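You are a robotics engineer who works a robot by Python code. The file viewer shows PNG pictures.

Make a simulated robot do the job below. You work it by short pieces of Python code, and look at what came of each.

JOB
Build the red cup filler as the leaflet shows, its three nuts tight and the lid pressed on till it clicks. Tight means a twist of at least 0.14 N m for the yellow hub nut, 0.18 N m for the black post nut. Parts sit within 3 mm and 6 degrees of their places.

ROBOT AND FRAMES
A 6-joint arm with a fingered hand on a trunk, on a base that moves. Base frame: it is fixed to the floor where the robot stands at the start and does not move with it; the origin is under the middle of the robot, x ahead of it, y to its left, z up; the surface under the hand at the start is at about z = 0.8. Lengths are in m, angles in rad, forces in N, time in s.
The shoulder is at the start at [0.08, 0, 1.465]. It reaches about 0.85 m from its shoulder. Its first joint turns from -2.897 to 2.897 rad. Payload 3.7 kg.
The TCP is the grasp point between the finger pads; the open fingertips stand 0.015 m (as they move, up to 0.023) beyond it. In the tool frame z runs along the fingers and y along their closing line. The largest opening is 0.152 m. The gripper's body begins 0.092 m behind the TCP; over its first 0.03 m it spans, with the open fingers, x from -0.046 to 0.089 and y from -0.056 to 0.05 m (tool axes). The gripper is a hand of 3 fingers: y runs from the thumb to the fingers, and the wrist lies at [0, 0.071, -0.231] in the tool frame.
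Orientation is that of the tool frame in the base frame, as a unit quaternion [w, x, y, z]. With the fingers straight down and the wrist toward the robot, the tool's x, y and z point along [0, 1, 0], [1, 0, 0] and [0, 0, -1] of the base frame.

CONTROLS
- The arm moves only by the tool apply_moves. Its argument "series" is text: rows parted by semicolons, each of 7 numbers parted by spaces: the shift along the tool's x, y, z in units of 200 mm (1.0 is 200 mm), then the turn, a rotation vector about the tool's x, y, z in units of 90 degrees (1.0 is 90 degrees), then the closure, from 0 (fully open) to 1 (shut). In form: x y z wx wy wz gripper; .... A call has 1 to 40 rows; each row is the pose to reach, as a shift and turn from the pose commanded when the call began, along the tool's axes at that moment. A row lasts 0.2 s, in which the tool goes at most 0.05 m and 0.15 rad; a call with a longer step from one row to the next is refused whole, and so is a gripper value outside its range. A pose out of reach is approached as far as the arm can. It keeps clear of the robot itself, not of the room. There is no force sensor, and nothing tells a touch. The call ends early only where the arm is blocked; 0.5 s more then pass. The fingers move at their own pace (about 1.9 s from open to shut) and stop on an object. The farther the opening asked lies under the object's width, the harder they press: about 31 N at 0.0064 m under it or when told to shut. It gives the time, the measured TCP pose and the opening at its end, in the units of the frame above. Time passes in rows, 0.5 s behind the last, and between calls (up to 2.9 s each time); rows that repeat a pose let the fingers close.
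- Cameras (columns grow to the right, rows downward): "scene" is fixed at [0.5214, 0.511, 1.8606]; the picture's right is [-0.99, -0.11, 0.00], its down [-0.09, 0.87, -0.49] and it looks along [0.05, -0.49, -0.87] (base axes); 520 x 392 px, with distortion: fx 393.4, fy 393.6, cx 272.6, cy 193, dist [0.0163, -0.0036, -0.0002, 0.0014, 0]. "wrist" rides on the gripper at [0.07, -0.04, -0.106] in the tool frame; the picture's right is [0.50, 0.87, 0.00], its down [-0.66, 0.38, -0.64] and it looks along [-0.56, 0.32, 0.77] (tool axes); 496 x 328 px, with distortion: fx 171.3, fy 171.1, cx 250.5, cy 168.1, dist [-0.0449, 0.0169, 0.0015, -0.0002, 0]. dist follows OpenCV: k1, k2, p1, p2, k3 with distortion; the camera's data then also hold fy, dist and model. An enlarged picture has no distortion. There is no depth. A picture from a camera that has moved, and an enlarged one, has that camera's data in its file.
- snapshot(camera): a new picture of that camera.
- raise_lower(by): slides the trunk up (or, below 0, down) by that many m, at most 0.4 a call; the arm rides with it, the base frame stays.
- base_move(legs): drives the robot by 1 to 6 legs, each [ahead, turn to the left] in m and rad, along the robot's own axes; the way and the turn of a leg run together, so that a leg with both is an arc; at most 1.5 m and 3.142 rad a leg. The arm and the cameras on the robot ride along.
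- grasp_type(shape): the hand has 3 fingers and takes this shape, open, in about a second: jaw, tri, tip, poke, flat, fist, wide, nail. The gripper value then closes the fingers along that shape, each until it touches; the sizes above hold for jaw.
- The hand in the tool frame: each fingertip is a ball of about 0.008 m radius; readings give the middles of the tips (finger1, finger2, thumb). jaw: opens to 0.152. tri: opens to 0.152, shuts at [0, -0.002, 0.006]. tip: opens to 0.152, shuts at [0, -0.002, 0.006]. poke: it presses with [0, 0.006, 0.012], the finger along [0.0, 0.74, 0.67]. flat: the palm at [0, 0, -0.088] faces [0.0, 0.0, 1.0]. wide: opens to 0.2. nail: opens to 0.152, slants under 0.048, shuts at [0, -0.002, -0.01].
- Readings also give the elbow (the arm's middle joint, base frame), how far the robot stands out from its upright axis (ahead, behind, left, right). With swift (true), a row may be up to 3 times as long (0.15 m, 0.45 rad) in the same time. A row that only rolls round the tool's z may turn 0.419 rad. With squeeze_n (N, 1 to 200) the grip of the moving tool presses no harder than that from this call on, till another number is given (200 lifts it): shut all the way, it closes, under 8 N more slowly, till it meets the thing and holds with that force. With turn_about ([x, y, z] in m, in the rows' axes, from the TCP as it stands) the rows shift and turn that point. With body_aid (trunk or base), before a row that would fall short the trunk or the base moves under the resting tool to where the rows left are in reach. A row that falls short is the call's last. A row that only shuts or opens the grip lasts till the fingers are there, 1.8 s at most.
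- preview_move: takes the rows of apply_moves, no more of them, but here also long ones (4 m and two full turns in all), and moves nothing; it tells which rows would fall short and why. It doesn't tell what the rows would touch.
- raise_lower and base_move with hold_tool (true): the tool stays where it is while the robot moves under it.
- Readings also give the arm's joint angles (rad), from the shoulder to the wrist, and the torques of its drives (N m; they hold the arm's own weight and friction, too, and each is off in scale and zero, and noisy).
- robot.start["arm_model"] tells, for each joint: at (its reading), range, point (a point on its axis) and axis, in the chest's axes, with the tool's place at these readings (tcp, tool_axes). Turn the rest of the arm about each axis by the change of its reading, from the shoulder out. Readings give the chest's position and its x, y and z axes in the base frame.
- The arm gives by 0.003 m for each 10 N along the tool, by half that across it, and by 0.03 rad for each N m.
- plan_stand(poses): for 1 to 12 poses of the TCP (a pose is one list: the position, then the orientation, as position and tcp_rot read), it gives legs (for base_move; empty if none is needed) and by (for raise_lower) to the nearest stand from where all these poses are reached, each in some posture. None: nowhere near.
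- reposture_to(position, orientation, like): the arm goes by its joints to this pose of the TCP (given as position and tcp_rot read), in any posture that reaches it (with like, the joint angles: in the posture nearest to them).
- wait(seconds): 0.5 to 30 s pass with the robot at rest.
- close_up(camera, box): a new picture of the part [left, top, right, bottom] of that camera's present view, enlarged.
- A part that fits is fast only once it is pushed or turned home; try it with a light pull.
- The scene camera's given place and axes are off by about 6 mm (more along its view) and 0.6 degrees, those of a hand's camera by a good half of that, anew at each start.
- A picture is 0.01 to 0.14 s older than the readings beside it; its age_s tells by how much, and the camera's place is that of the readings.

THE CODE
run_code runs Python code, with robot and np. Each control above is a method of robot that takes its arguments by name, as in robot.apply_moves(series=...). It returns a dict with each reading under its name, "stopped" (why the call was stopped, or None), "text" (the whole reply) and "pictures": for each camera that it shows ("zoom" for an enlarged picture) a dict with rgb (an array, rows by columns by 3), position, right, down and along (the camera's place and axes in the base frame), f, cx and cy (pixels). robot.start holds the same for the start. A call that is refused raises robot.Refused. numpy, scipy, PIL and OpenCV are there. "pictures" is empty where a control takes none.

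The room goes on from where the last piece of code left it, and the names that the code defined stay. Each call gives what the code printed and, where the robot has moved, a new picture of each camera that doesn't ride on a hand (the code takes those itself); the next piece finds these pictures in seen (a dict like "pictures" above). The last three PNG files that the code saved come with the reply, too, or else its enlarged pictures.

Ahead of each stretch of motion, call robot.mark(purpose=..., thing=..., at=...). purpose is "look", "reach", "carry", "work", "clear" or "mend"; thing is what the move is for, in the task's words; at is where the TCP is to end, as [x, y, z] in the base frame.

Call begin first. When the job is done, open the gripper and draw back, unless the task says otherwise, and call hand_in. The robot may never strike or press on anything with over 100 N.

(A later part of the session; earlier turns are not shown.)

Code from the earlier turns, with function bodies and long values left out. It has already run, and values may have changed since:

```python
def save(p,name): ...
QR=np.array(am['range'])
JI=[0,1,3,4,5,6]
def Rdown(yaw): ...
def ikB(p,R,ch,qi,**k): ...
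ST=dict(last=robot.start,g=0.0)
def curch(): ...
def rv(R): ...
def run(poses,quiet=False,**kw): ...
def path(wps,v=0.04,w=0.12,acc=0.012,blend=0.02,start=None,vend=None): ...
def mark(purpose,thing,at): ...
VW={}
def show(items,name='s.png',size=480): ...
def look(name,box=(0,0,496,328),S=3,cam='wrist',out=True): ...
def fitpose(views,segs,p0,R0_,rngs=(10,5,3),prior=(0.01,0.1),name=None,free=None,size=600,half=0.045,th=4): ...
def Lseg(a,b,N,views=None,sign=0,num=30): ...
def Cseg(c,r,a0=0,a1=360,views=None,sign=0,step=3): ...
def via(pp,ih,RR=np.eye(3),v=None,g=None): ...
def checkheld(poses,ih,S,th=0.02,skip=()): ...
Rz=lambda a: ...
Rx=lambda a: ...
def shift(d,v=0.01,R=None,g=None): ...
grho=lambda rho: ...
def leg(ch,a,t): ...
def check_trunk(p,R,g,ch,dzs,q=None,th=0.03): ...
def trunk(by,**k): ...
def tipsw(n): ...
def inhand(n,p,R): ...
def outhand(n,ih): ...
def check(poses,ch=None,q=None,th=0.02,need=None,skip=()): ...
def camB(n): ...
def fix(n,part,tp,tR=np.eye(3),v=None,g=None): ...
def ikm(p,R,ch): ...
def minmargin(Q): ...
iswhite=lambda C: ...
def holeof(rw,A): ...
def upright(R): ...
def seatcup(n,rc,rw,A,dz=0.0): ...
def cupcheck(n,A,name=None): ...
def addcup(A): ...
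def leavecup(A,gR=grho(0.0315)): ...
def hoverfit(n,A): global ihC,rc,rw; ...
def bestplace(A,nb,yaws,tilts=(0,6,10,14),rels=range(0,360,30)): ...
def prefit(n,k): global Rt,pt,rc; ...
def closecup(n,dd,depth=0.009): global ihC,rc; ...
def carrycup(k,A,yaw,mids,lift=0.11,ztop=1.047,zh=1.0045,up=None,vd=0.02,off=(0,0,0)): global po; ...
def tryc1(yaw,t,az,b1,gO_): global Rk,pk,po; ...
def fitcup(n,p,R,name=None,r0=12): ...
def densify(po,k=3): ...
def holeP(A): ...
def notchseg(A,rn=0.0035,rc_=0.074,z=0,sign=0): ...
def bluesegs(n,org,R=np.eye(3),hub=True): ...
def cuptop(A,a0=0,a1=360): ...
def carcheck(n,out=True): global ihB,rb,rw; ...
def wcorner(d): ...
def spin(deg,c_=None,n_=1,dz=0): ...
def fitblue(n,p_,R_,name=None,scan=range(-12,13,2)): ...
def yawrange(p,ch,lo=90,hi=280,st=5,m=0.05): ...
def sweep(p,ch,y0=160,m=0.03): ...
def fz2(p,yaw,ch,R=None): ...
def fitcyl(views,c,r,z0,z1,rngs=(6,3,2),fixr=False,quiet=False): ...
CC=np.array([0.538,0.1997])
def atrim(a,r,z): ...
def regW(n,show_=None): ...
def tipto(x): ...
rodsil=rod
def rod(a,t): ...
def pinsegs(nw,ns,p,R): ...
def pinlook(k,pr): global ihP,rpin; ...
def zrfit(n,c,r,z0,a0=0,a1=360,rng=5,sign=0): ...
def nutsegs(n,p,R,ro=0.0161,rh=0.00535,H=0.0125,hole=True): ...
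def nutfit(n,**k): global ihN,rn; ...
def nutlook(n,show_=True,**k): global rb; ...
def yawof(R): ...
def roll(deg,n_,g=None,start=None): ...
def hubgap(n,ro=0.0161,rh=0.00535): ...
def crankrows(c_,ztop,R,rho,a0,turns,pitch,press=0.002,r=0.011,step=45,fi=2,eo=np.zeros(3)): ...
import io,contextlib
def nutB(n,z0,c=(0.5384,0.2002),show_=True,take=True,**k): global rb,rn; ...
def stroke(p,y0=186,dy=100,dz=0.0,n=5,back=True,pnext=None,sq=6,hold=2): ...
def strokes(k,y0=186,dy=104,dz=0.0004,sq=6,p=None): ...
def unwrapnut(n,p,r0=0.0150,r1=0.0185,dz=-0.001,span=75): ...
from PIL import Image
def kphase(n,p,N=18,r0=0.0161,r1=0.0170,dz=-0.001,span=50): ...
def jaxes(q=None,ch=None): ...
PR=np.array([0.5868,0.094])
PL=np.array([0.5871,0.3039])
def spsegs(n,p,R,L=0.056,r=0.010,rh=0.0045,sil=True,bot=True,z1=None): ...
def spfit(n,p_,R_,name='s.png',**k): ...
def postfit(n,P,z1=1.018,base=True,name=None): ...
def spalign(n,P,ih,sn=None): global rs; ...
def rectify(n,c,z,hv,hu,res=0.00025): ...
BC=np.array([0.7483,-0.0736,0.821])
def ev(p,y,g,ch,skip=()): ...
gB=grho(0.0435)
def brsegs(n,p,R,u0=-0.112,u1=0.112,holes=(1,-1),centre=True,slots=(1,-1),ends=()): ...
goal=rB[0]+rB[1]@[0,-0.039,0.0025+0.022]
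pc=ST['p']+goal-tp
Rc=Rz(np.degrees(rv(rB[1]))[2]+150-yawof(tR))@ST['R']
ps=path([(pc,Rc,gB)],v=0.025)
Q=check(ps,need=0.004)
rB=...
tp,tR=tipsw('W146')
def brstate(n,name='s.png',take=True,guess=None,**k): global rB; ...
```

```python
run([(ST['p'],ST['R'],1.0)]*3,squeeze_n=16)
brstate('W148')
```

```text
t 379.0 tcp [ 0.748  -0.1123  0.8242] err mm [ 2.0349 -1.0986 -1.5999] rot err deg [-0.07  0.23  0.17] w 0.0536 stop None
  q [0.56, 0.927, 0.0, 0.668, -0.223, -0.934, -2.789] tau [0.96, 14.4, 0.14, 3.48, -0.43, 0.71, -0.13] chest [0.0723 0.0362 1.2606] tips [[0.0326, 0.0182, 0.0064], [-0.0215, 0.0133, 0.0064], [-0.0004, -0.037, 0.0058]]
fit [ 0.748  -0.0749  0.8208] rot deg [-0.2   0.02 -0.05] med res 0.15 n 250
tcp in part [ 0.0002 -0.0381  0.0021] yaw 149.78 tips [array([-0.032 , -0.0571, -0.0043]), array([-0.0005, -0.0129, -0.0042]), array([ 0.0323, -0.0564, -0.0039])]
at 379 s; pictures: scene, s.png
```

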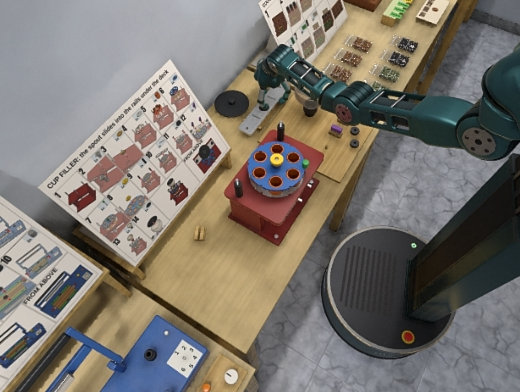

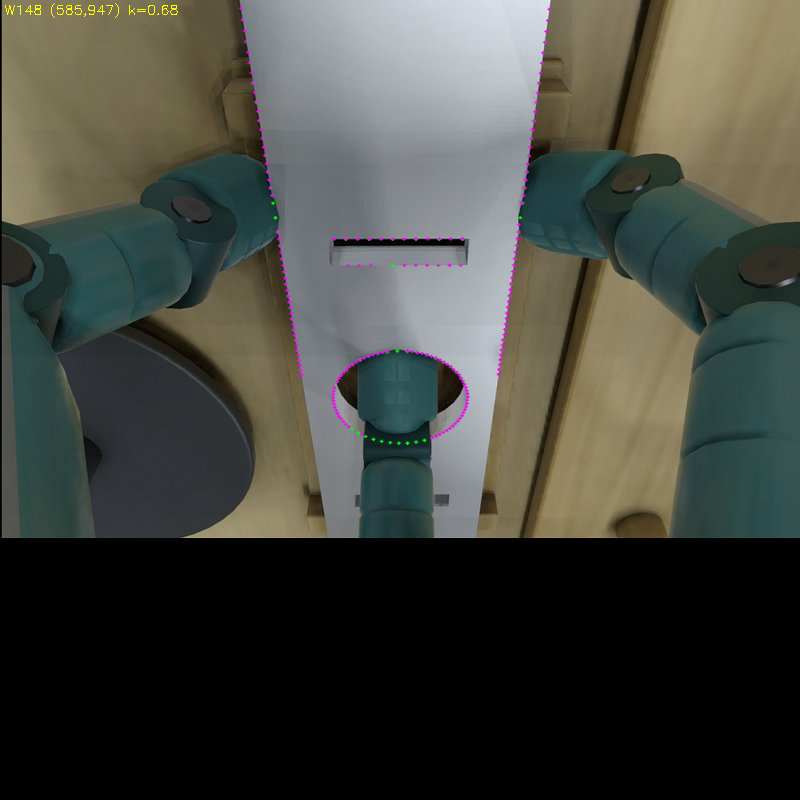

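```python
ihB=inhand('W148',*rB)
mark('carry','grey bridge',(0.587,0.161,1.017))
run([(ST['p'],ST['R'],1.0)]+path([shift([0,0,0.012])],v=0.004))
look('W149',(130,0,370,230),S=5,out=False)
brstate('W149',take=False,guess=outhand('W149',ihB));ihB=inhand('W149',*rB)
```

```text
t 380.1 tcp [ 0.7481 -0.1114  0.8373] err mm [ 2.1526 -0.1626 -0.4999] rot err deg [-0.23  0.24  0.17] w 0.0514 stop None
  q [0.559, 0.916, 0.0, 0.74, -0.218, -0.991, -2.805] tau [-0.56, 15.65, -0.05, 3.89, -0.25, 0.75, -0.03] chest [0.0731 0.0355 1.2602] tips [[0.0324, 0.0182, 0.0068], [-0.02, 0.0109, 0.0055], [-0.0001, -0.036, 0.0065]]
fit [ 0.7478 -0.0758  0.8343] rot deg [-1.05  0.06 -0.12] med res 0.16 n 235
tcp in part [ 0.0002 -0.0362  0.0014] yaw 149.83 tips [array([-0.0318, -0.055 , -0.0057]), array([ 0.0008, -0.0134, -0.0037]), array([ 0.0314, -0.0541, -0.0054])]
at 380 s; pictures: scene, s.png
```

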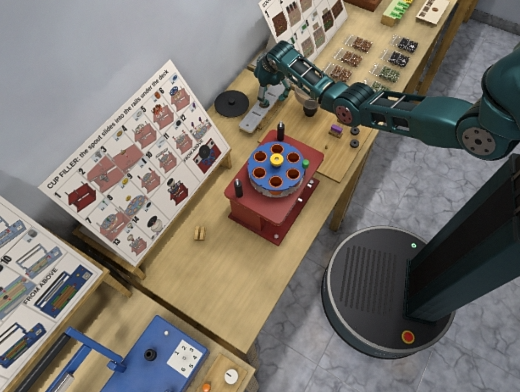

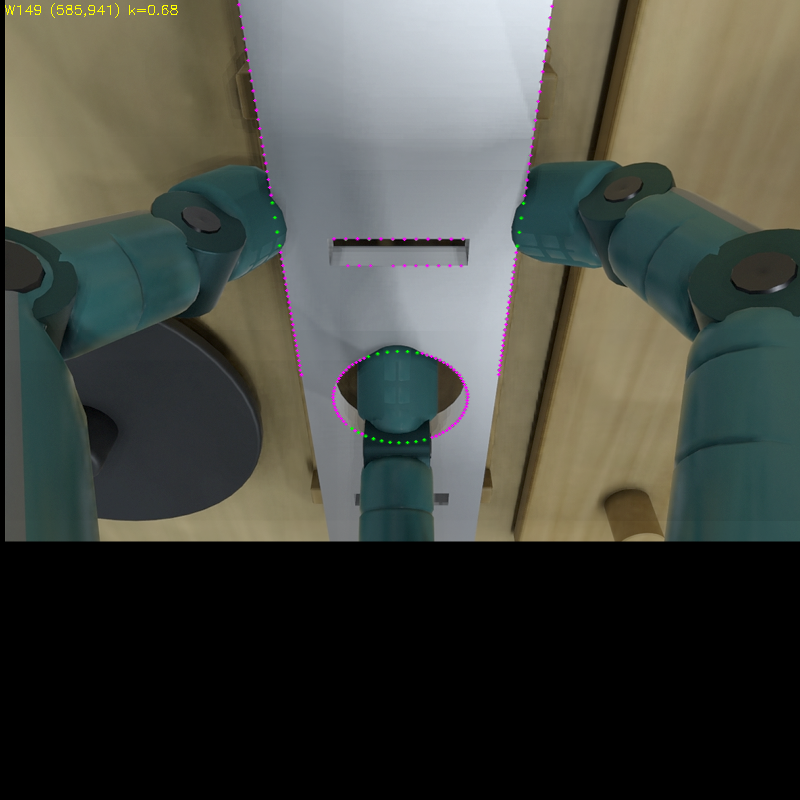

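```python
look('W150',(130,0,370,230),S=5,out=False)
brstate('W150',take=False,guess=outhand('W150',ihB),name=None);ih2=inhand('W150',*rB)
dd=np.degrees(np.linalg.norm(rv(ih2[1]@ihB[1].T)));print('change deg',dd,(ih2[0]-ihB[0])*1000)
assert dd<0.5
ihB=ih2
check_trunk(ST['p'],ST['R'],grho(0.037),curch(),np.linspace(0,0.216,22),th=0.03)
trunk(0.216)
look('W151',(130,0,370,230),S=5,out=False)
brstate('W151',take=False,guess=outhand('W151',ihB));ihB=inhand('W151',*rB)
```

```text
fit [ 0.7478 -0.0758  0.8343] rot deg [-1.04  0.05 -0.12] med res 0.16 n 236
tcp in part [ 0.0002 -0.0362  0.0014] yaw 149.83 tips [array([-0.0318, -0.055 , -0.0057]), array([ 0.0008, -0.0134, -0.0037]), array([ 0.0314, -0.0541, -0.0054])]
change deg 0.013843498938641535 [ 0.0006  0.0013 -0.0072]
  trunk: {'table': (np.float64(0.0216), np.float64(0.0), 'fing'), 'tray': (np.float64(0.015), np.float64(0.0), 'fing'), 'hopper': (np.float64(0.0189), np.float64(0.051), 'fing'), 'bridge': (np.float64(0.0001), np.float64(0.0), 'fing'), 'hop4': (np.float64(0.0247), np.float64(0.01), 'fing'), 'hop5': (np.float64(0.0189), np.float64(0.01), 'fing')}
t 383.4 tcp [ 0.7491 -0.112   1.0523] err mm [ 3.0751 -0.7272 -0.4999] rot err deg [-0.23  0.24  0.17] w 0.0511 stop None
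  q [0.56, 0.92, 0.0, 0.737, -0.218, -0.991, -2.805] tau [0.22, 15.48, -0.01, 3.94, -0.2, 0.65, -0.12] chest [0.073  0.0356 1.4752] tips [[0.0324, 0.0182, 0.0068], [-0.02, 0.0109, 0.0055], [-0.0001, -0.036, 0.0065]]
fit [ 0.7485 -0.0761  1.0499] rot deg [-1.32  0.19 -0.21] med res 0.18 n 240
tcp in part [ 0.0002 -0.0362  0.0015] yaw 149.83 tips [array([-0.0318, -0.0549, -0.0057]), array([ 0.0008, -0.0133, -0.0035]), array([ 0.0314, -0.0541, -0.0054])]
at 383 s; pictures: scene, s.png
```

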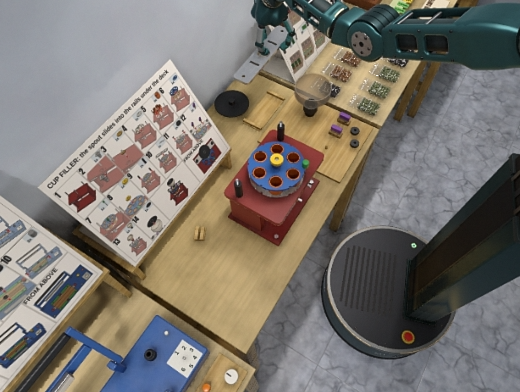

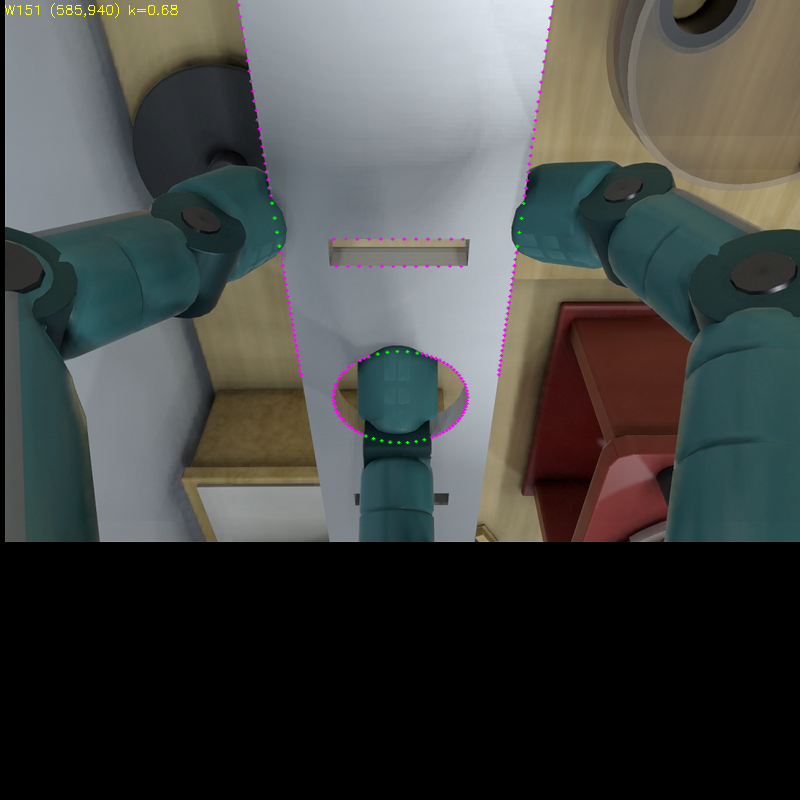

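```python
HB=[(x,y,-0.004,0.005) for x in (-0.022,0,0.022) for y in np.linspace(-0.118,0.118,30)]
Rb=Rz(-0.08);BT=np.array([0.5870,0.1990,1.040])
off=ST['p']-tipsw('W151')[0];off[2]=0;print(off)
def hv(p,v=None,R=Rb):
    a,b,_=via(np.array(p),ihB,R);return (a,b,None) if v is None else (a,b,None,v)
ps=path([hv([0.68,-0.01,1.060]),hv([0.596,0.185,1.060]),hv(BT+[-0.0008,0,0.008]),hv(BT+[-0.0008,0,0],0.008)],v=0.035,acc=0.009,blend=0.02)
Q=check([(p,R,grho(0.036)) for p,R,g in ps],need=0.004);checkheld(ps,ihB,HB,th=0.04);print(minmargin(Q),len(ps))
run(ps)
look('W152',(100,0,420,230),S=5,out=False)
brstate('W152',take=False,guess=outhand('W152',ihB),name=None);ihB=inhand('W152',*rB)
look('S152',(220,105,300,205),S=6,cam='scene')
save(VW['W152'],'w.png')
```

```text
[-0.0026  0.001   0.    ]
rows 14 ik err 1e-05 limit margin 0.19 max step 0.18 end q [-0.03  0.37  0.    1.73 -0.5  -1.6  -2.41]
  near: {}
  held near: {'postR': (np.float64(5.0), 13), 'postL': (np.float64(5.0), 13), 'postC': (np.float64(22.4), 13), 'white': (np.float64(37.5), 13), 'bhub': (np.float64(26.7), 13), 'ynut': (np.float64(11.9), 13), 'spL': (np.float64(23.0), 13), 'spR': (np.float64(23.0), 13)}
0.18961374040154366 14
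t 386.7 tcp [0.588  0.1622 1.0413] err mm [ 1.6105 -0.5653 -0.1834] rot err deg [0.04 0.3  0.02] w 0.0508 stop None
  q [-0.023, 0.377, 0.0, 1.728, -0.492, -1.604, -2.419] tau [0.18, 9.37, -0.18, 3.59, -0.36, 0.67, -0.06] chest [0.0728 0.0359 1.4752] tips [[0.0321, 0.0182, 0.0053], [-0.0203, 0.0111, 0.0059], [-0.0001, -0.036, 0.0065]]
fit [0.5877 0.1978 1.0388] rot deg [-1.3   0.32  0.06] med res 0.21 n 240
tcp in part [ 0.0001 -0.0362  0.0018] yaw 149.85 tips [array([-0.0318, -0.0545, -0.0043]), array([ 0.0007, -0.0128, -0.003 ]), array([ 0.0313, -0.0539, -0.0054])]
at 387 s; pictures: scene, S152.png, w.png
```

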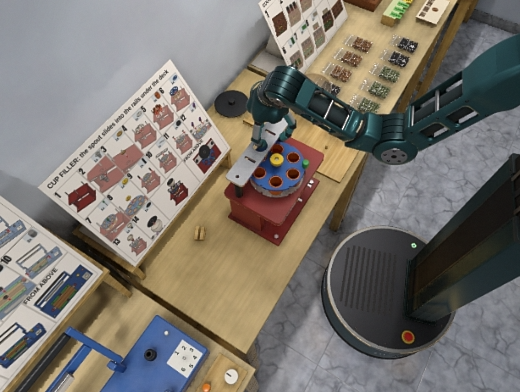

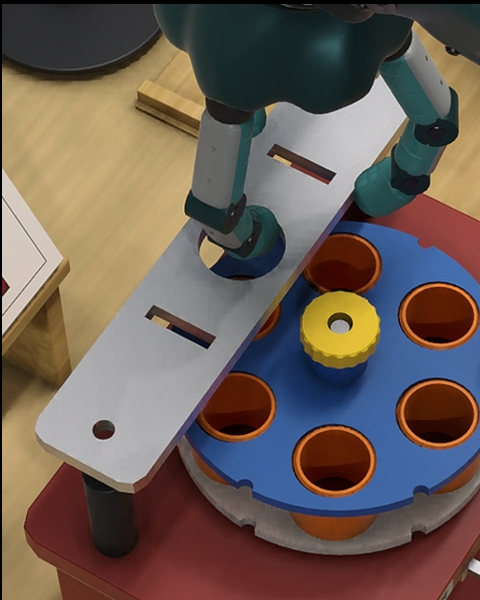

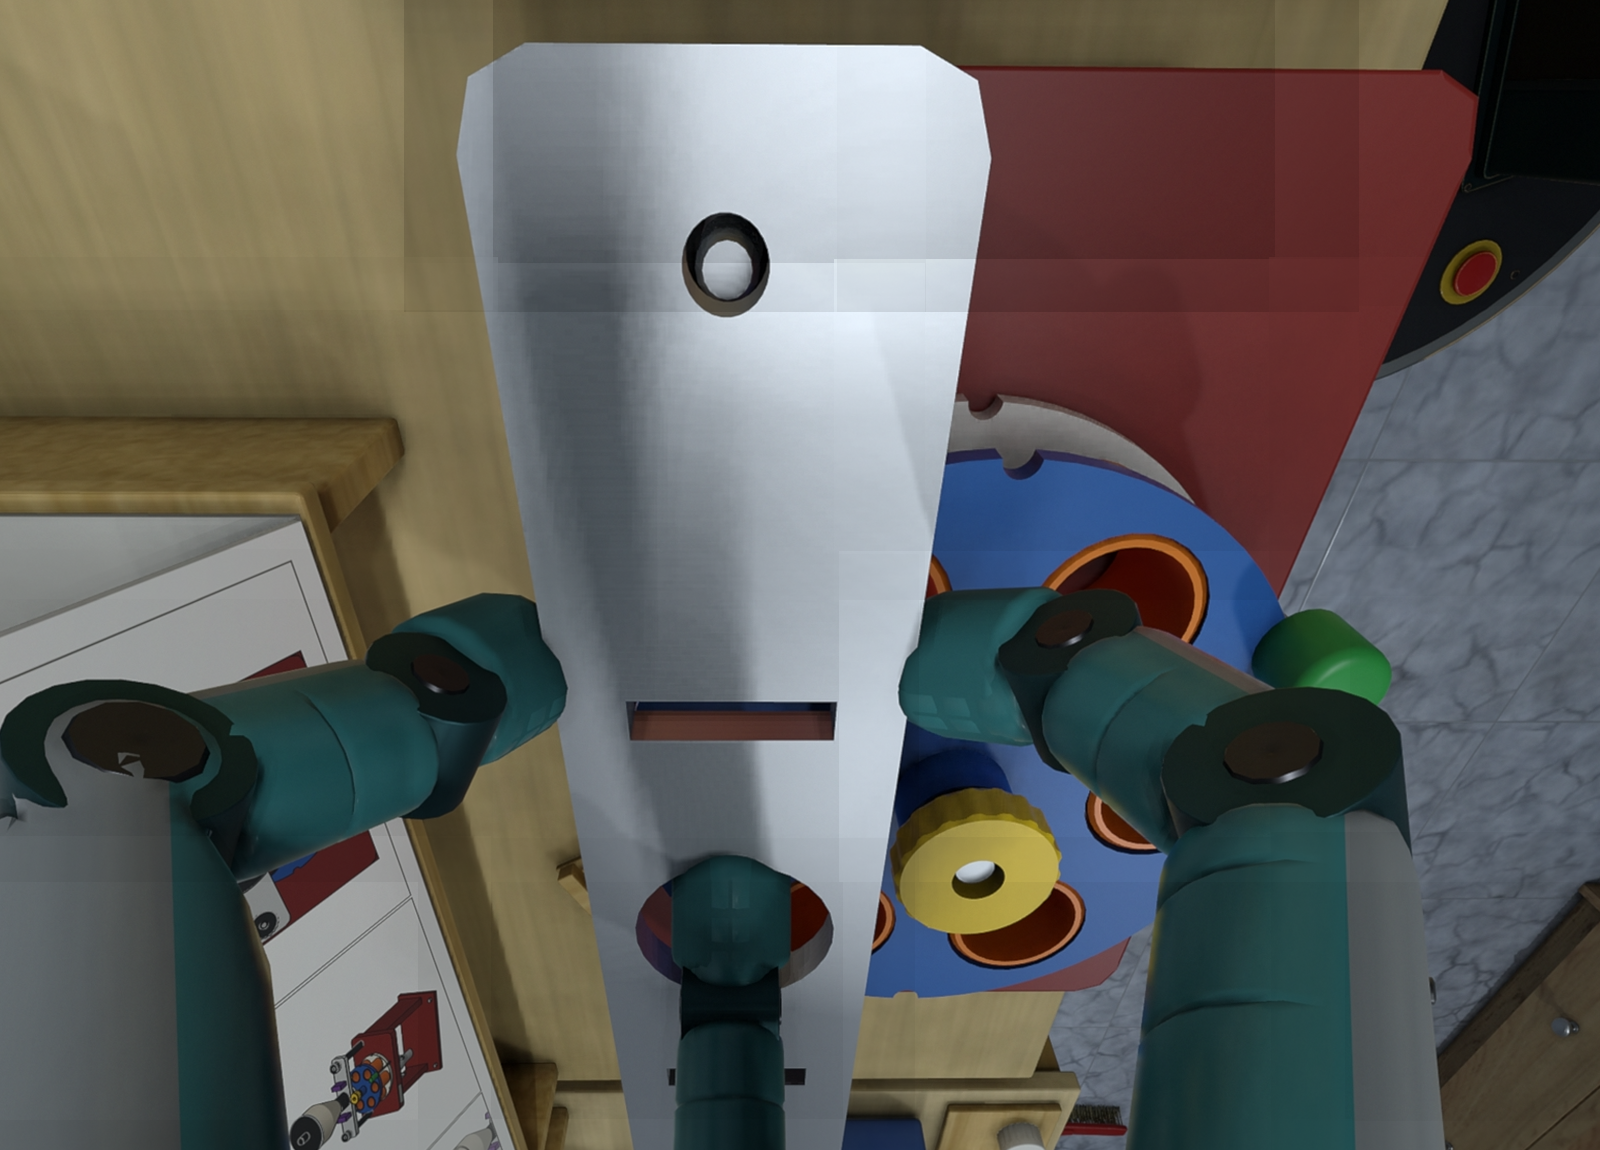

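```python
def bralign(n,sn,take=True,tip=True):
    global ihB
    if take:
        look(n,(100,0,420,230),S=5,out=False);look(sn,(220,105,300,205),S=6,cam='scene',out=False)
    with contextlib.redirect_stdout(io.StringIO()):
        brstate(n,take=False,guess=outhand(n,ihB),name=None);ihB=inhand(n,*rB)
        # frame of the filler: origin at centre post axis, z=0 is the bench z
        F0=np.r_[CC[:2],1.0]
        sg=[Cseg([0,0,0.0215],0.0161,300,420,step=3),Cseg([0,0,0.0215],0.0161,60,200,step=3),Cseg([0,0,0.0215],0.00535,step=8),
            Lseg(np.array([-0.07,-0.1257,-0.05]),np.array([0.0,-0.1257,-0.05]),np.array([0,-1.,0]),num=30),Lseg(np.array([-0.0855,-0.112,-0.05]),np.array([-0.0855,-0.04,-0.05]),np.array([-1.,0,0]),num=30)]
        if tip: sg.append(Cseg([0.0495,-0.105,0.026],0.0029,step=6))
        F=fitpose([n],sg,F0,np.eye(3),rngs=(12,5,3),prior=(0.003,0.003,0.0007,0.002,0.002,0.01),name='a.png',half=0.12,size=900)
    print('filler',F[0],np.degrees(rv(F[1])).round(2),'bridge',rB[0],np.degrees(rv(rB[1])).round(2),'in hand',ihB[0])
    out={}
    for s in (-1,1):
        post=F[0]+F[1]@[0.0495,s*0.105,0.026];hole=rB[0]+rB[1]@[0,s*0.105,-0.008];out[s]=hole-post;print(' side',s,'hole bottom - post tip mm',((hole-post)*1000).round(2))
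    with contextlib.redirect_stdout(io.StringIO()):
        p_=np.r_[PL,0.950];az=np.degrees(np.arctan2(*(camB(sn)-p_)[[1,0]]))
        sp=fitpose([sn],rodsil(sn,p_,np.eye(3),0.0099,0.003,0.04)+[Cseg([0,0,0],0.0099,az-70,az+70,step=5)],p_,np.eye(3),rngs=(6,3,2),prior=(0.003,0.003,0.0001,0.0005,0.0005,0.001),th=2)
        yn=fitpose([sn],[Cseg([0,0,0],0.0161,az+100,az+260,step=4),Cseg([0,0,0],0.00535,step=8)],np.r_[CC[:2],1.0215],np.eye(3),rngs=(6,3,2),prior=(0.003,0.003,0.0001,0.0005,0.0005,0.001),th=2)
        bs=fitpose([sn],brsegs(sn,*rB,u0=0.01,holes=(1,),slots=(1,-1),ends=(1,)),*rB,rngs=(8,4,2),prior=(0.003,0.003,0.0001,0.0005,0.0005,0.01),name='b.png',half=0.13,size=800)
    hole=bs[0]+bs[1]@[0,0.105,-0.008];print(' scene: left hole - spacer mm',((hole-sp[0])[:2]*1000).round(2),' hole - (nut+nominal)',((hole-yn[0])[:2]*1000-[49.5,105]).round(2),'bridge yaw',np.degrees(rv(bs[1]))[2].round(2))
    return out,F
o_,F=bralign('W152','S152',take=False)
```

```text
filler [0.5383 0.1996 1.0007] [-0.36 -0.48  0.14] bridge [0.5877 0.1978 1.0388] [-1.3   0.32  0.06] in hand [-0.0311  0.0182  0.0035]
 side -1 hole bottom - post tip mm [-0.07 -2.27  5.46]
 side 1 hole bottom - post tip mm [ 0.21 -2.32  2.01]
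 scene: left hole - spacer mm [ 0.51 -3.03]  hole - (nut+nominal) [ 0.44 -2.82] bridge yaw -0.04
at 387 s; pictures: a.png, b.png
```

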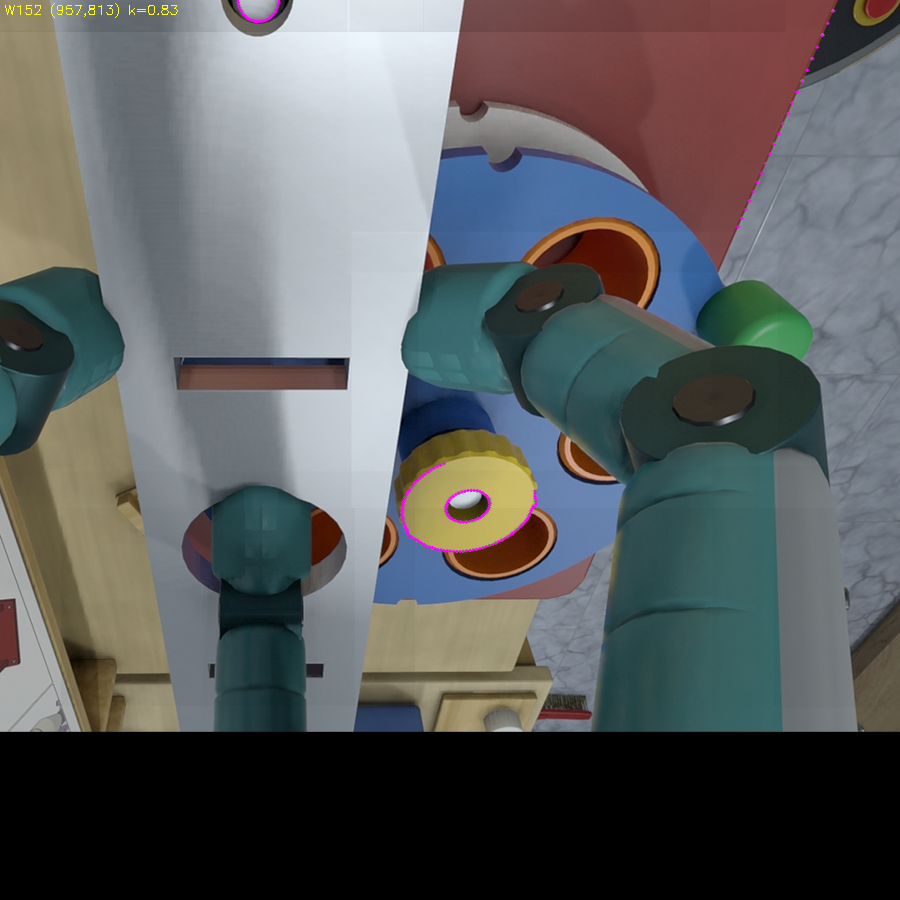

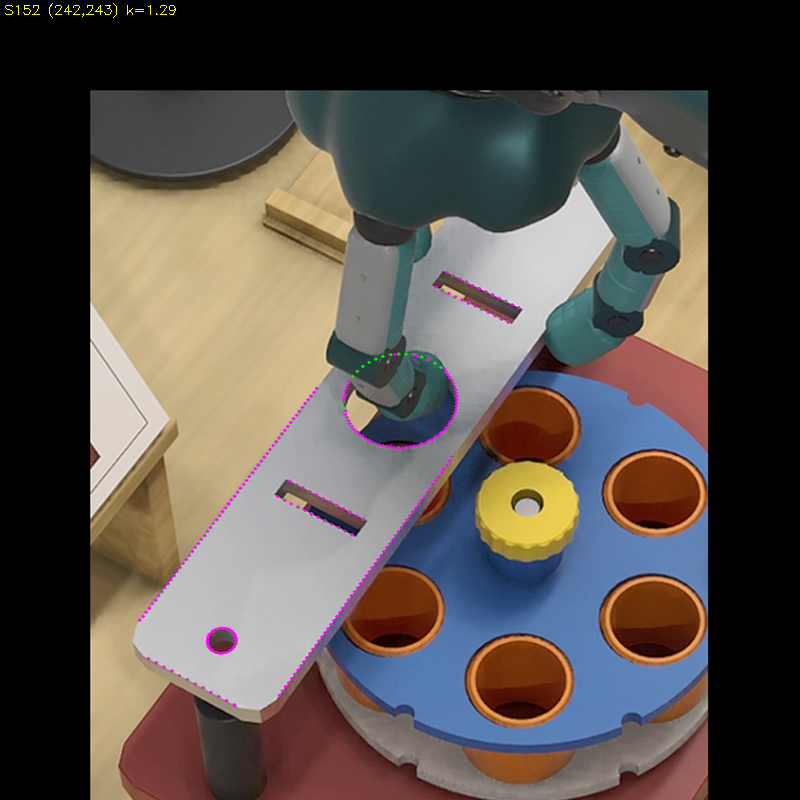

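```python
tgt=F[0]+F[1]@[0.0495,0,0.026+0.008+0.0022];tR_=Rz(np.degrees(rv(F[1]))[2]-0.02)@Rx(-0.3)
w_=fix('W152',rB,tgt,tR_);print(w_[0]-ST['p'],np.degrees(rv(w_[1]@ST['R'].T)))
run(path([w_],v=0.003,w=0.012))
o_,F=bralign('W153','S153')
```

```text
[-0.0002  0.0021 -0.0022] [ 1.0033 -0.3179  0.0612]
t 387.6 tcp [0.5871 0.1643 1.0383] err mm [ 0.9114 -0.5766 -1.017 ] rot err deg [-0.33  0.26 -0.05] w 0.0507 stop None
  q [-0.019, 0.37, 0.0, 1.731, -0.478, -1.593, -2.41] tau [0.16, 9.3, -0.41, 3.53, -0.43, 0.46, -0.05] chest [0.0727 0.036  1.4752] tips [[0.0321, 0.0182, 0.0053], [-0.0203, 0.0111, 0.0059], [-0.0001, -0.036, 0.0065]]
filler [0.5376 0.2004 0.9998] [0.61 0.01 0.14] bridge [0.587  0.1996 1.0365] [-0.7   0.11  0.07] in hand [-0.0312  0.0182  0.0036]
 side -1 hole bottom - post tip mm [-0.26 -0.74  5.18]
 side 1 hole bottom - post tip mm [-0.02 -0.74  0.35]
 scene: left hole - spacer mm [ 0.07 -1.14]  hole - (nut+nominal) [ 0.01 -0.91] bridge yaw -0.02
at 388 s; pictures: scene, a.png, b.png
```

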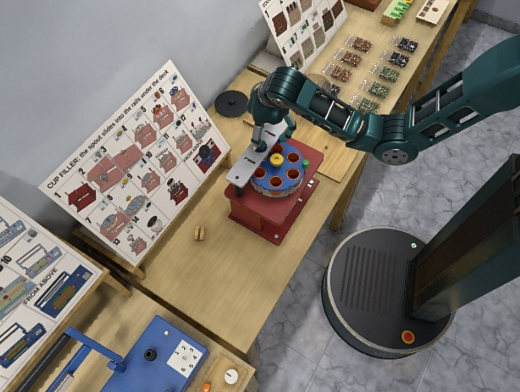

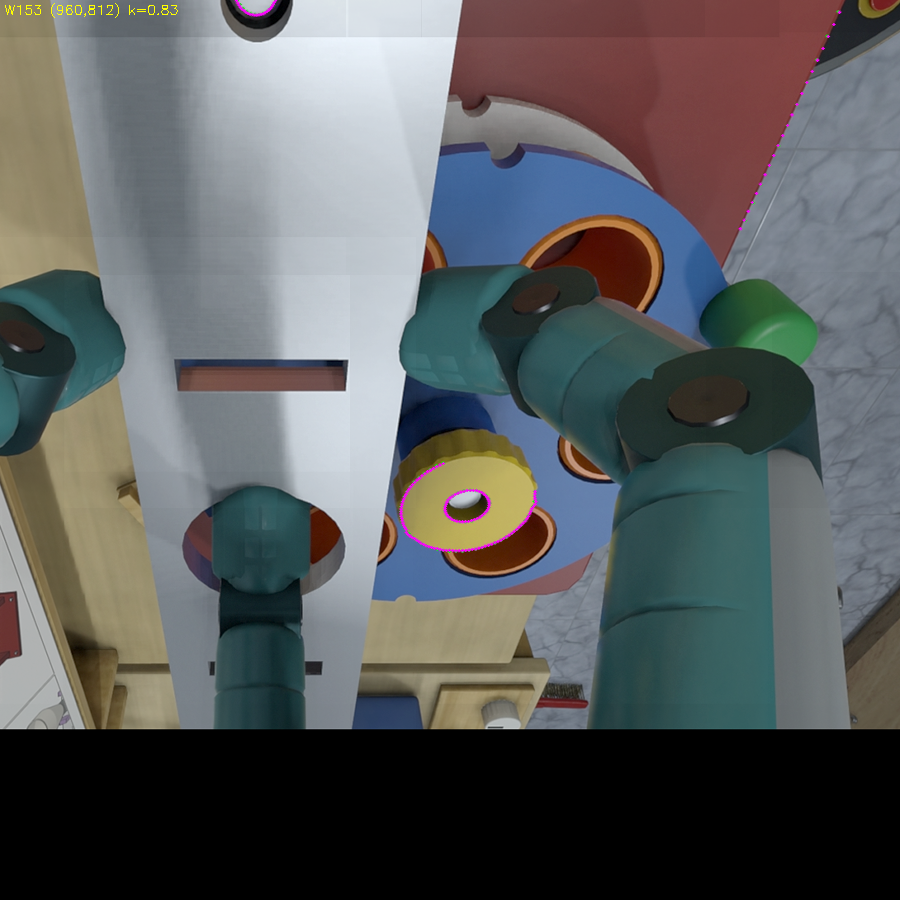

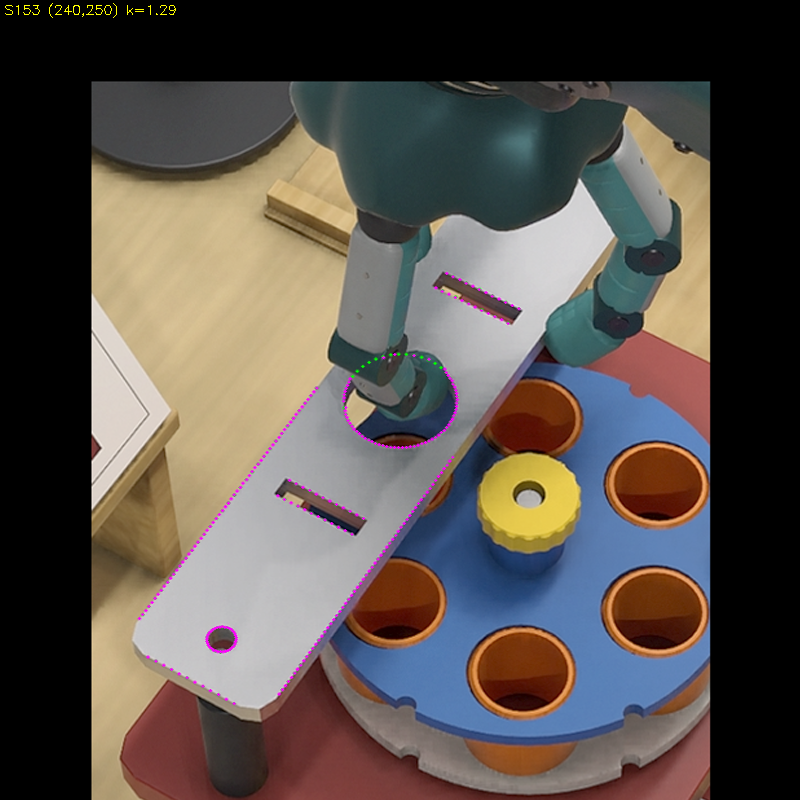

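```python
R1=Rx(0.5)@ST['R']
run(path([(ST['p']+[0.0001,0.0006,-0.0005],R1,None),(ST['p']+[0.0001,0.0006,-0.009],R1,None)],v=0.003,w=0.012,blend=0))
o_,F=bralign('W154','S154')
```

```text
t 388.9 tcp [0.5871 0.1643 1.0332] err mm [ 0.8534 -1.2673  2.883 ] rot err deg [-0.18  0.22  0.21] w 0.0507 stop None
  q [-0.016, 0.36, 0.0, 1.714, -0.469, -1.566, -2.395] tau [0.84, 9.72, 0.04, 3.54, -0.44, 0.57, -0.02] chest [0.0727 0.036  1.4752] tips [[0.0321, 0.0182, 0.0053], [-0.0203, 0.0111, 0.0059], [-0.0001, -0.036, 0.0065]]
filler [0.5383 0.2001 1.0004] [ 0.59 -0.13  0.1 ] bridge [0.5881 0.2    1.0296] [-0.2  -0.3   0.02] in hand [-0.0312  0.0182  0.0037]
 side -1 hole bottom - post tip mm [ 0.36  0.06 -3.49]
 side 1 hole bottom - post tip mm [ 0.63  0.07 -6.38]
 scene: left hole - spacer mm [0.26 0.24]  hole - (nut+nominal) [0.19 0.44] bridge yaw 0.05
at 389 s; pictures: scene, a.png, b.png
```

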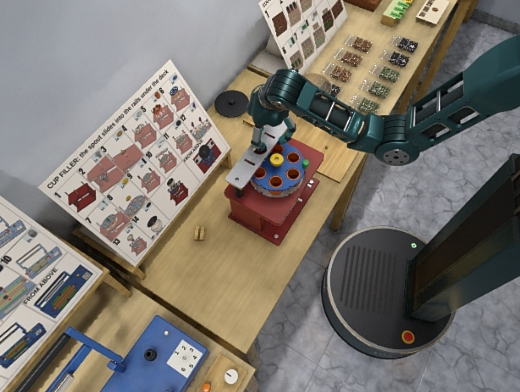

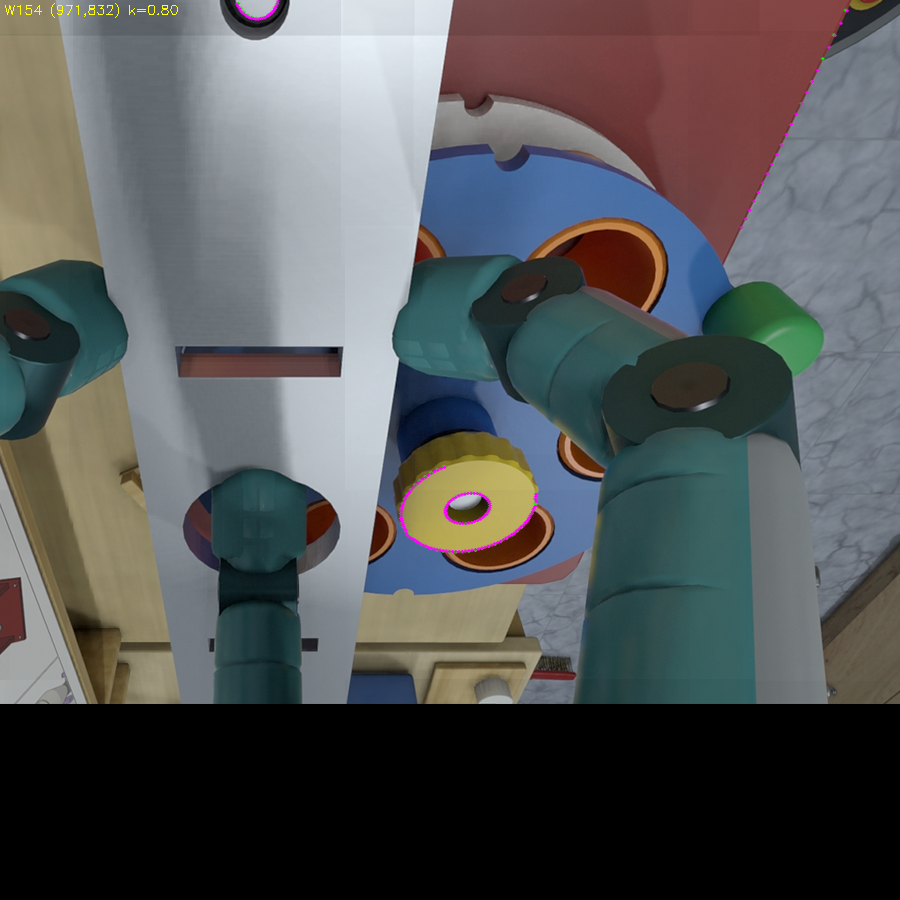

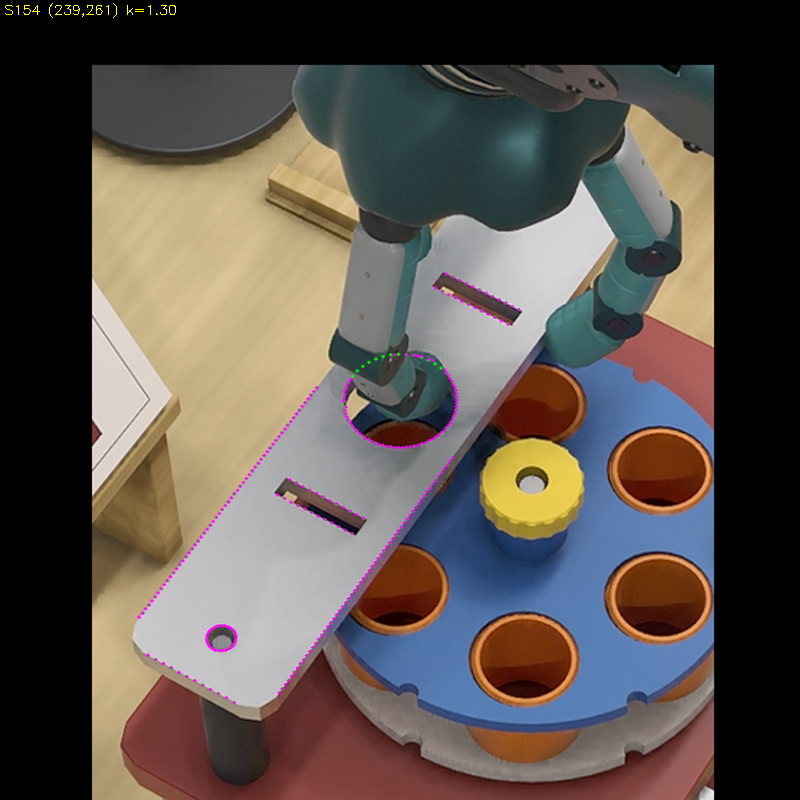

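```python
run(path([shift([-0.0003,0,-0.014])],v=0.004,blend=0))
o_,F=bralign('W155','S155',tip=False)
```

```text
t 389.8 tcp [0.5868 0.1642 1.018 ] err mm [ 0.8391 -1.3026  1.683 ] rot err deg [-0.19  0.06  0.2 ] w 0.0509 stop None
  q [-0.017, 0.342, 0.0, 1.684, -0.471, -1.524, -2.372] tau [0.02, 9.24, 0.15, 3.04, -0.38, 0.28, -0.15] chest [0.0727 0.036  1.4752] tips [[0.0321, 0.0182, 0.0053], [-0.0203, 0.0111, 0.0059], [0.0001, -0.0347, 0.0054]]
filler [0.5378 0.2001 0.9995] [ 0.05 -0.14 -0.16] bridge [0.5871 0.1996 1.015 ] [-0.15 -0.27 -0.14] in hand [-0.0312  0.0182  0.0034]
 side -1 hole bottom - post tip mm [ -0.03  -0.37 -18.26]
 side 1 hole bottom - post tip mm [ -0.11  -0.37 -18.98]
 scene: left hole - spacer mm [ 0.2  -0.19]  hole - (nut+nominal) [0.06 0.  ] bridge yaw -0.15
at 390 s; pictures: scene, a.png, b.png
```

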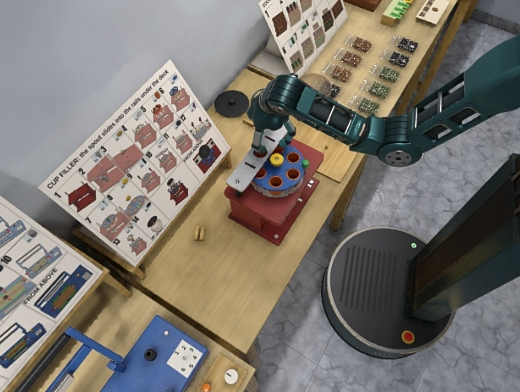

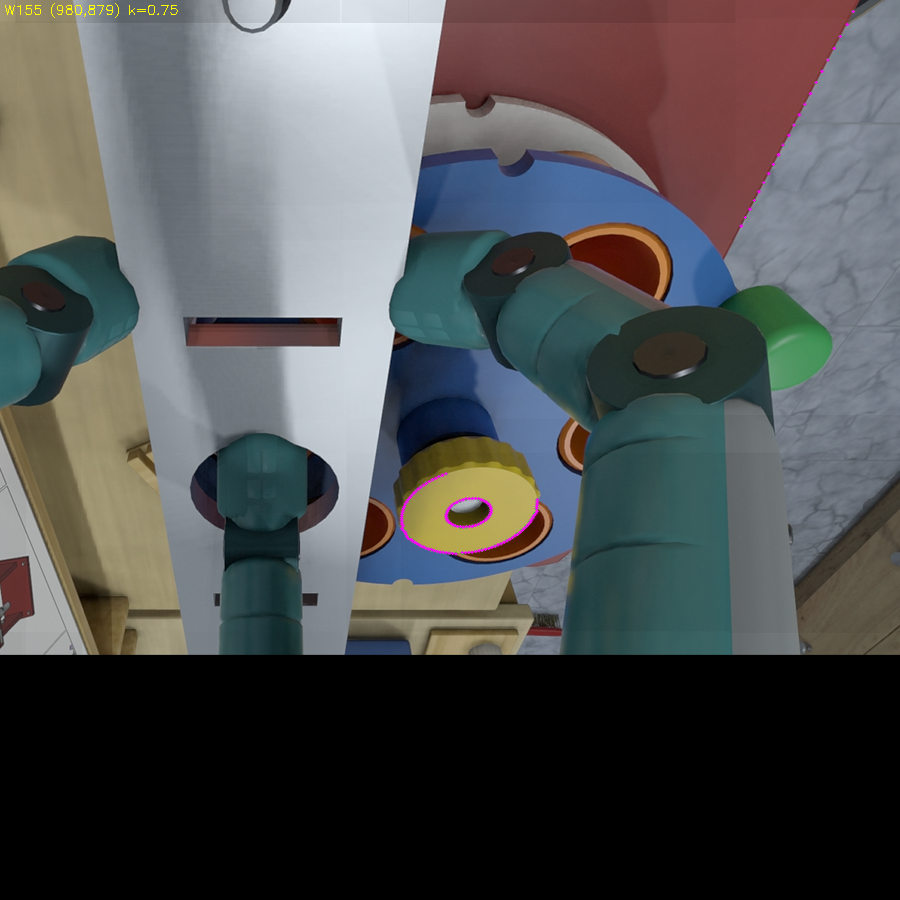

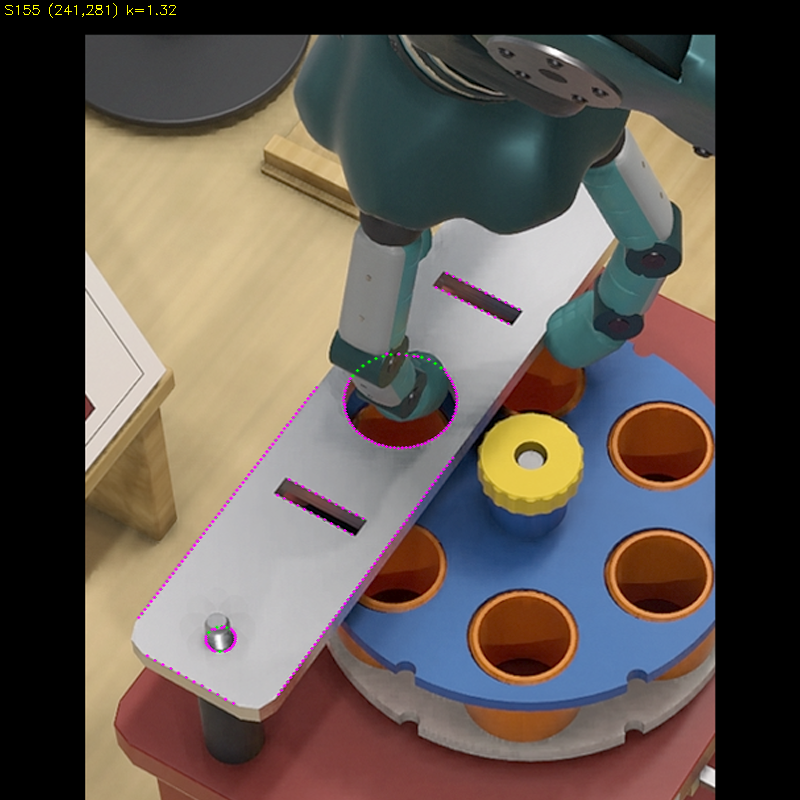

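```python
def sweep2(p,ch,y0,m=0.03,st=2):
    p=np.array(p);q0_,m0=ikm(p,Rdown(y0),ch)
    if m0<m: return None
    out=[]
    for s in (-1,1):
        q=q0_;y=y0
        while abs(y-y0)<300:
            q2,e=ikB(p,Rdown(y+s*st),ch,q,it=30)
            mm=min((q2-QR[:,0])[JI].min(),(QR[:,1]-q2)[JI].min())
            if e>2e-4 or mm<m or q2[3]<0.4: break
            q=q2;y+=s*st
        out.append(y)
    return tuple(out)
cn=curch()
for d in (0,-0.02,-0.04,-0.06,-0.08,-0.10,-0.12,-0.14):
    c=leg(cn,d,0);print(d,[sweep2(np.r_[PR,z],c,140) for z in (1.038,1.031)],[sweep2(np.r_[PL,z],c,165) for z in (1.038,1.031)],'pick',[round(ikm(np.array(p),Rdown(y),c)[1],2) for p,y in (((0.4206,-0.098,0.826),110),((0.4418,-0.1443,0.826),110),((0.49,-0.17,0.85),120),((0.607,-0.14,0.925),120))])
Image.fromarray(np.hstack([rectify(n,(0.46,-0.13),0.823,0.07,0.07,0.00025) for n in ('S78','W144b','W132')])).save('r.png')
```

```text
0 [(98, 174), (96, 174)] [(105, 199), (101, 199)] pick [np.float64(0.95), np.float64(0.84), np.float64(0.58), np.float64(0.71)]
-0.02 [(94, 174), (92, 174)] [(79, 199), (83, 199)] pick [np.float64(0.97), np.float64(0.9), np.float64(0.64), np.float64(0.76)]
-0.04 [(90, 176), (88, 176)] [(99, 199), (101, 199)] pick [np.float64(0.96), np.float64(0.95), np.float64(0.7), np.float64(0.82)]
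-0.06 [(82, 176), (80, 176)] [(115, 199), (117, 199)] pick [np.float64(0.94), np.float64(1.0), np.float64(0.75), np.float64(0.69)]
-0.08 [(68, 176), (56, 176)] [(131, 199), (133, 199)] pick [np.float64(0.94), np.float64(1.04), np.float64(0.81), np.float64(0.42)]
-0.1 [(74, 178), (76, 178)] [(147, 199), (149, 199)] pick [np.float64(0.94), np.float64(0.96), np.float64(0.81), -1]
-0.12 [(92, 178), (94, 178)] [(165, 199), None] pick [np.float64(0.94), np.float64(0.84), np.float64(0.66), -1]
-0.14 [(108, 178), (110, 178)] [None, None] pick [np.float64(0.93), np.float64(0.7), np.float64(0.41), -1]
at 390 s; pictures: r.png
```

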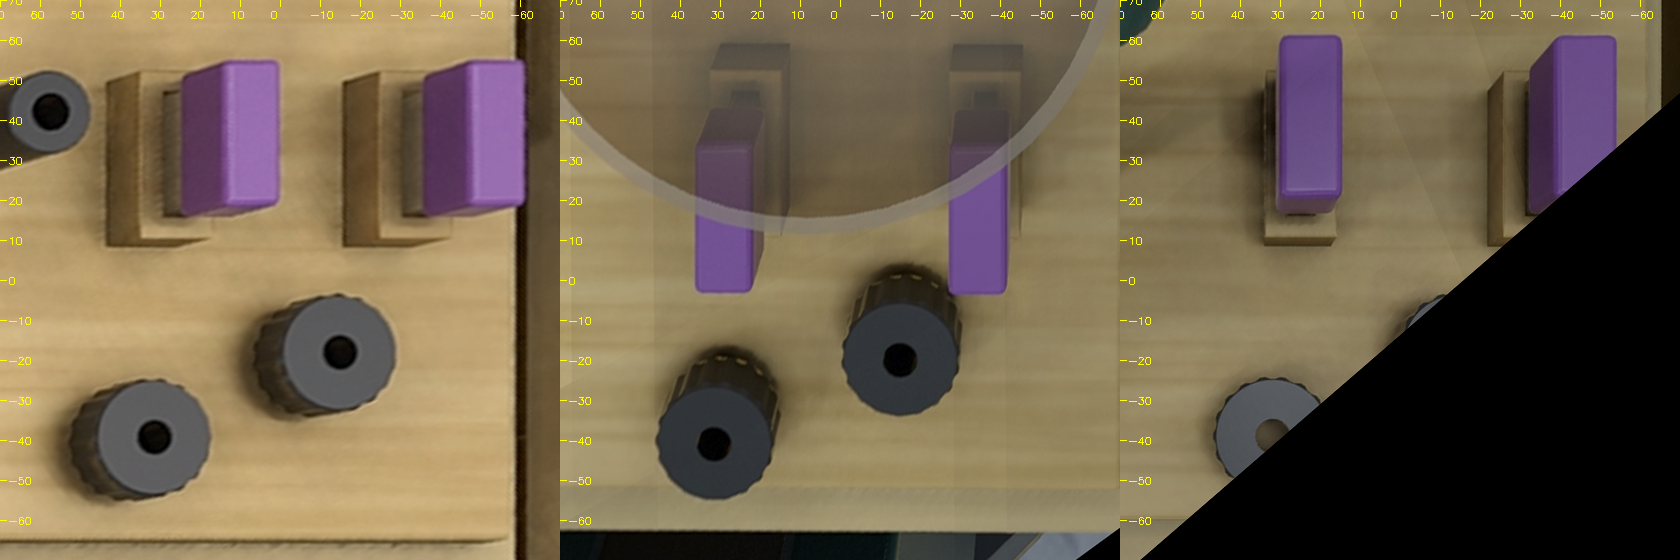

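```python
def rect_top(a,b,ins=0.002):
    return [Lseg(np.array([-a+ins,s*b,0]),np.array([a-ins,s*b,0]),np.array([0,s,0.]),num=20) for s in (1,-1)]+[Lseg(np.array([s*a,-b+ins,0]),np.array([s*a,b-ins,0]),np.array([s,0,0.]),num=8) for s in (1,-1)]
def rayB(n,v,u,z=0.823): 
    c=camB(n);d=np.array([0.46+v/1000,-0.13+u/1000,z])-c;return c,d/np.linalg.norm(d)
def tri2(rays):
    A=sum(np.eye(3)-np.outer(d,d) for c,d in rays);b=sum((np.eye(3)-np.outer(d,d))@c for c,d in rays);X=np.linalg.solve(A,b);return X,[round(np.linalg.norm(np.cross(X-c,d))*1000,2) for c,d in rays]
print(tri2([rayB('S78',37,7.3),rayB('W144b',15.5,29),rayB('W132',41.5,22.3)]))
print(tri2([rayB('S78',37,-54),rayB('W144b',15.3,-34.5)]))
print(tri2([rayB('S78',-39,31.3),rayB('W144b',-40.8,31.3),rayB('W132',-39,32)]),tri2([rayB('S78',-18,-15),rayB('W144b',-20,-15)]))
show([('W132',(0.49,-0.107,0.835),0.035),('W132',(0.49,-0.167,0.835),0.035),('S78',(0.49,-0.137,0.835),0.05)],'s.png',size=600)
```

```text
(array([ 0.4918, -0.1055,  0.8462]), [np.float64(0.67), np.float64(0.99), np.float64(0.56)])
(array([ 0.4914, -0.1656,  0.8459]), [np.float64(0.8), np.float64(0.8)])
(array([ 0.4207, -0.0983,  0.8241]), [np.float64(0.37), np.float64(0.85), np.float64(0.51)]) (array([ 0.4414, -0.1447,  0.8241]), [np.float64(0.64), np.float64(0.64)])
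at 390 s; pictures: s.png
```

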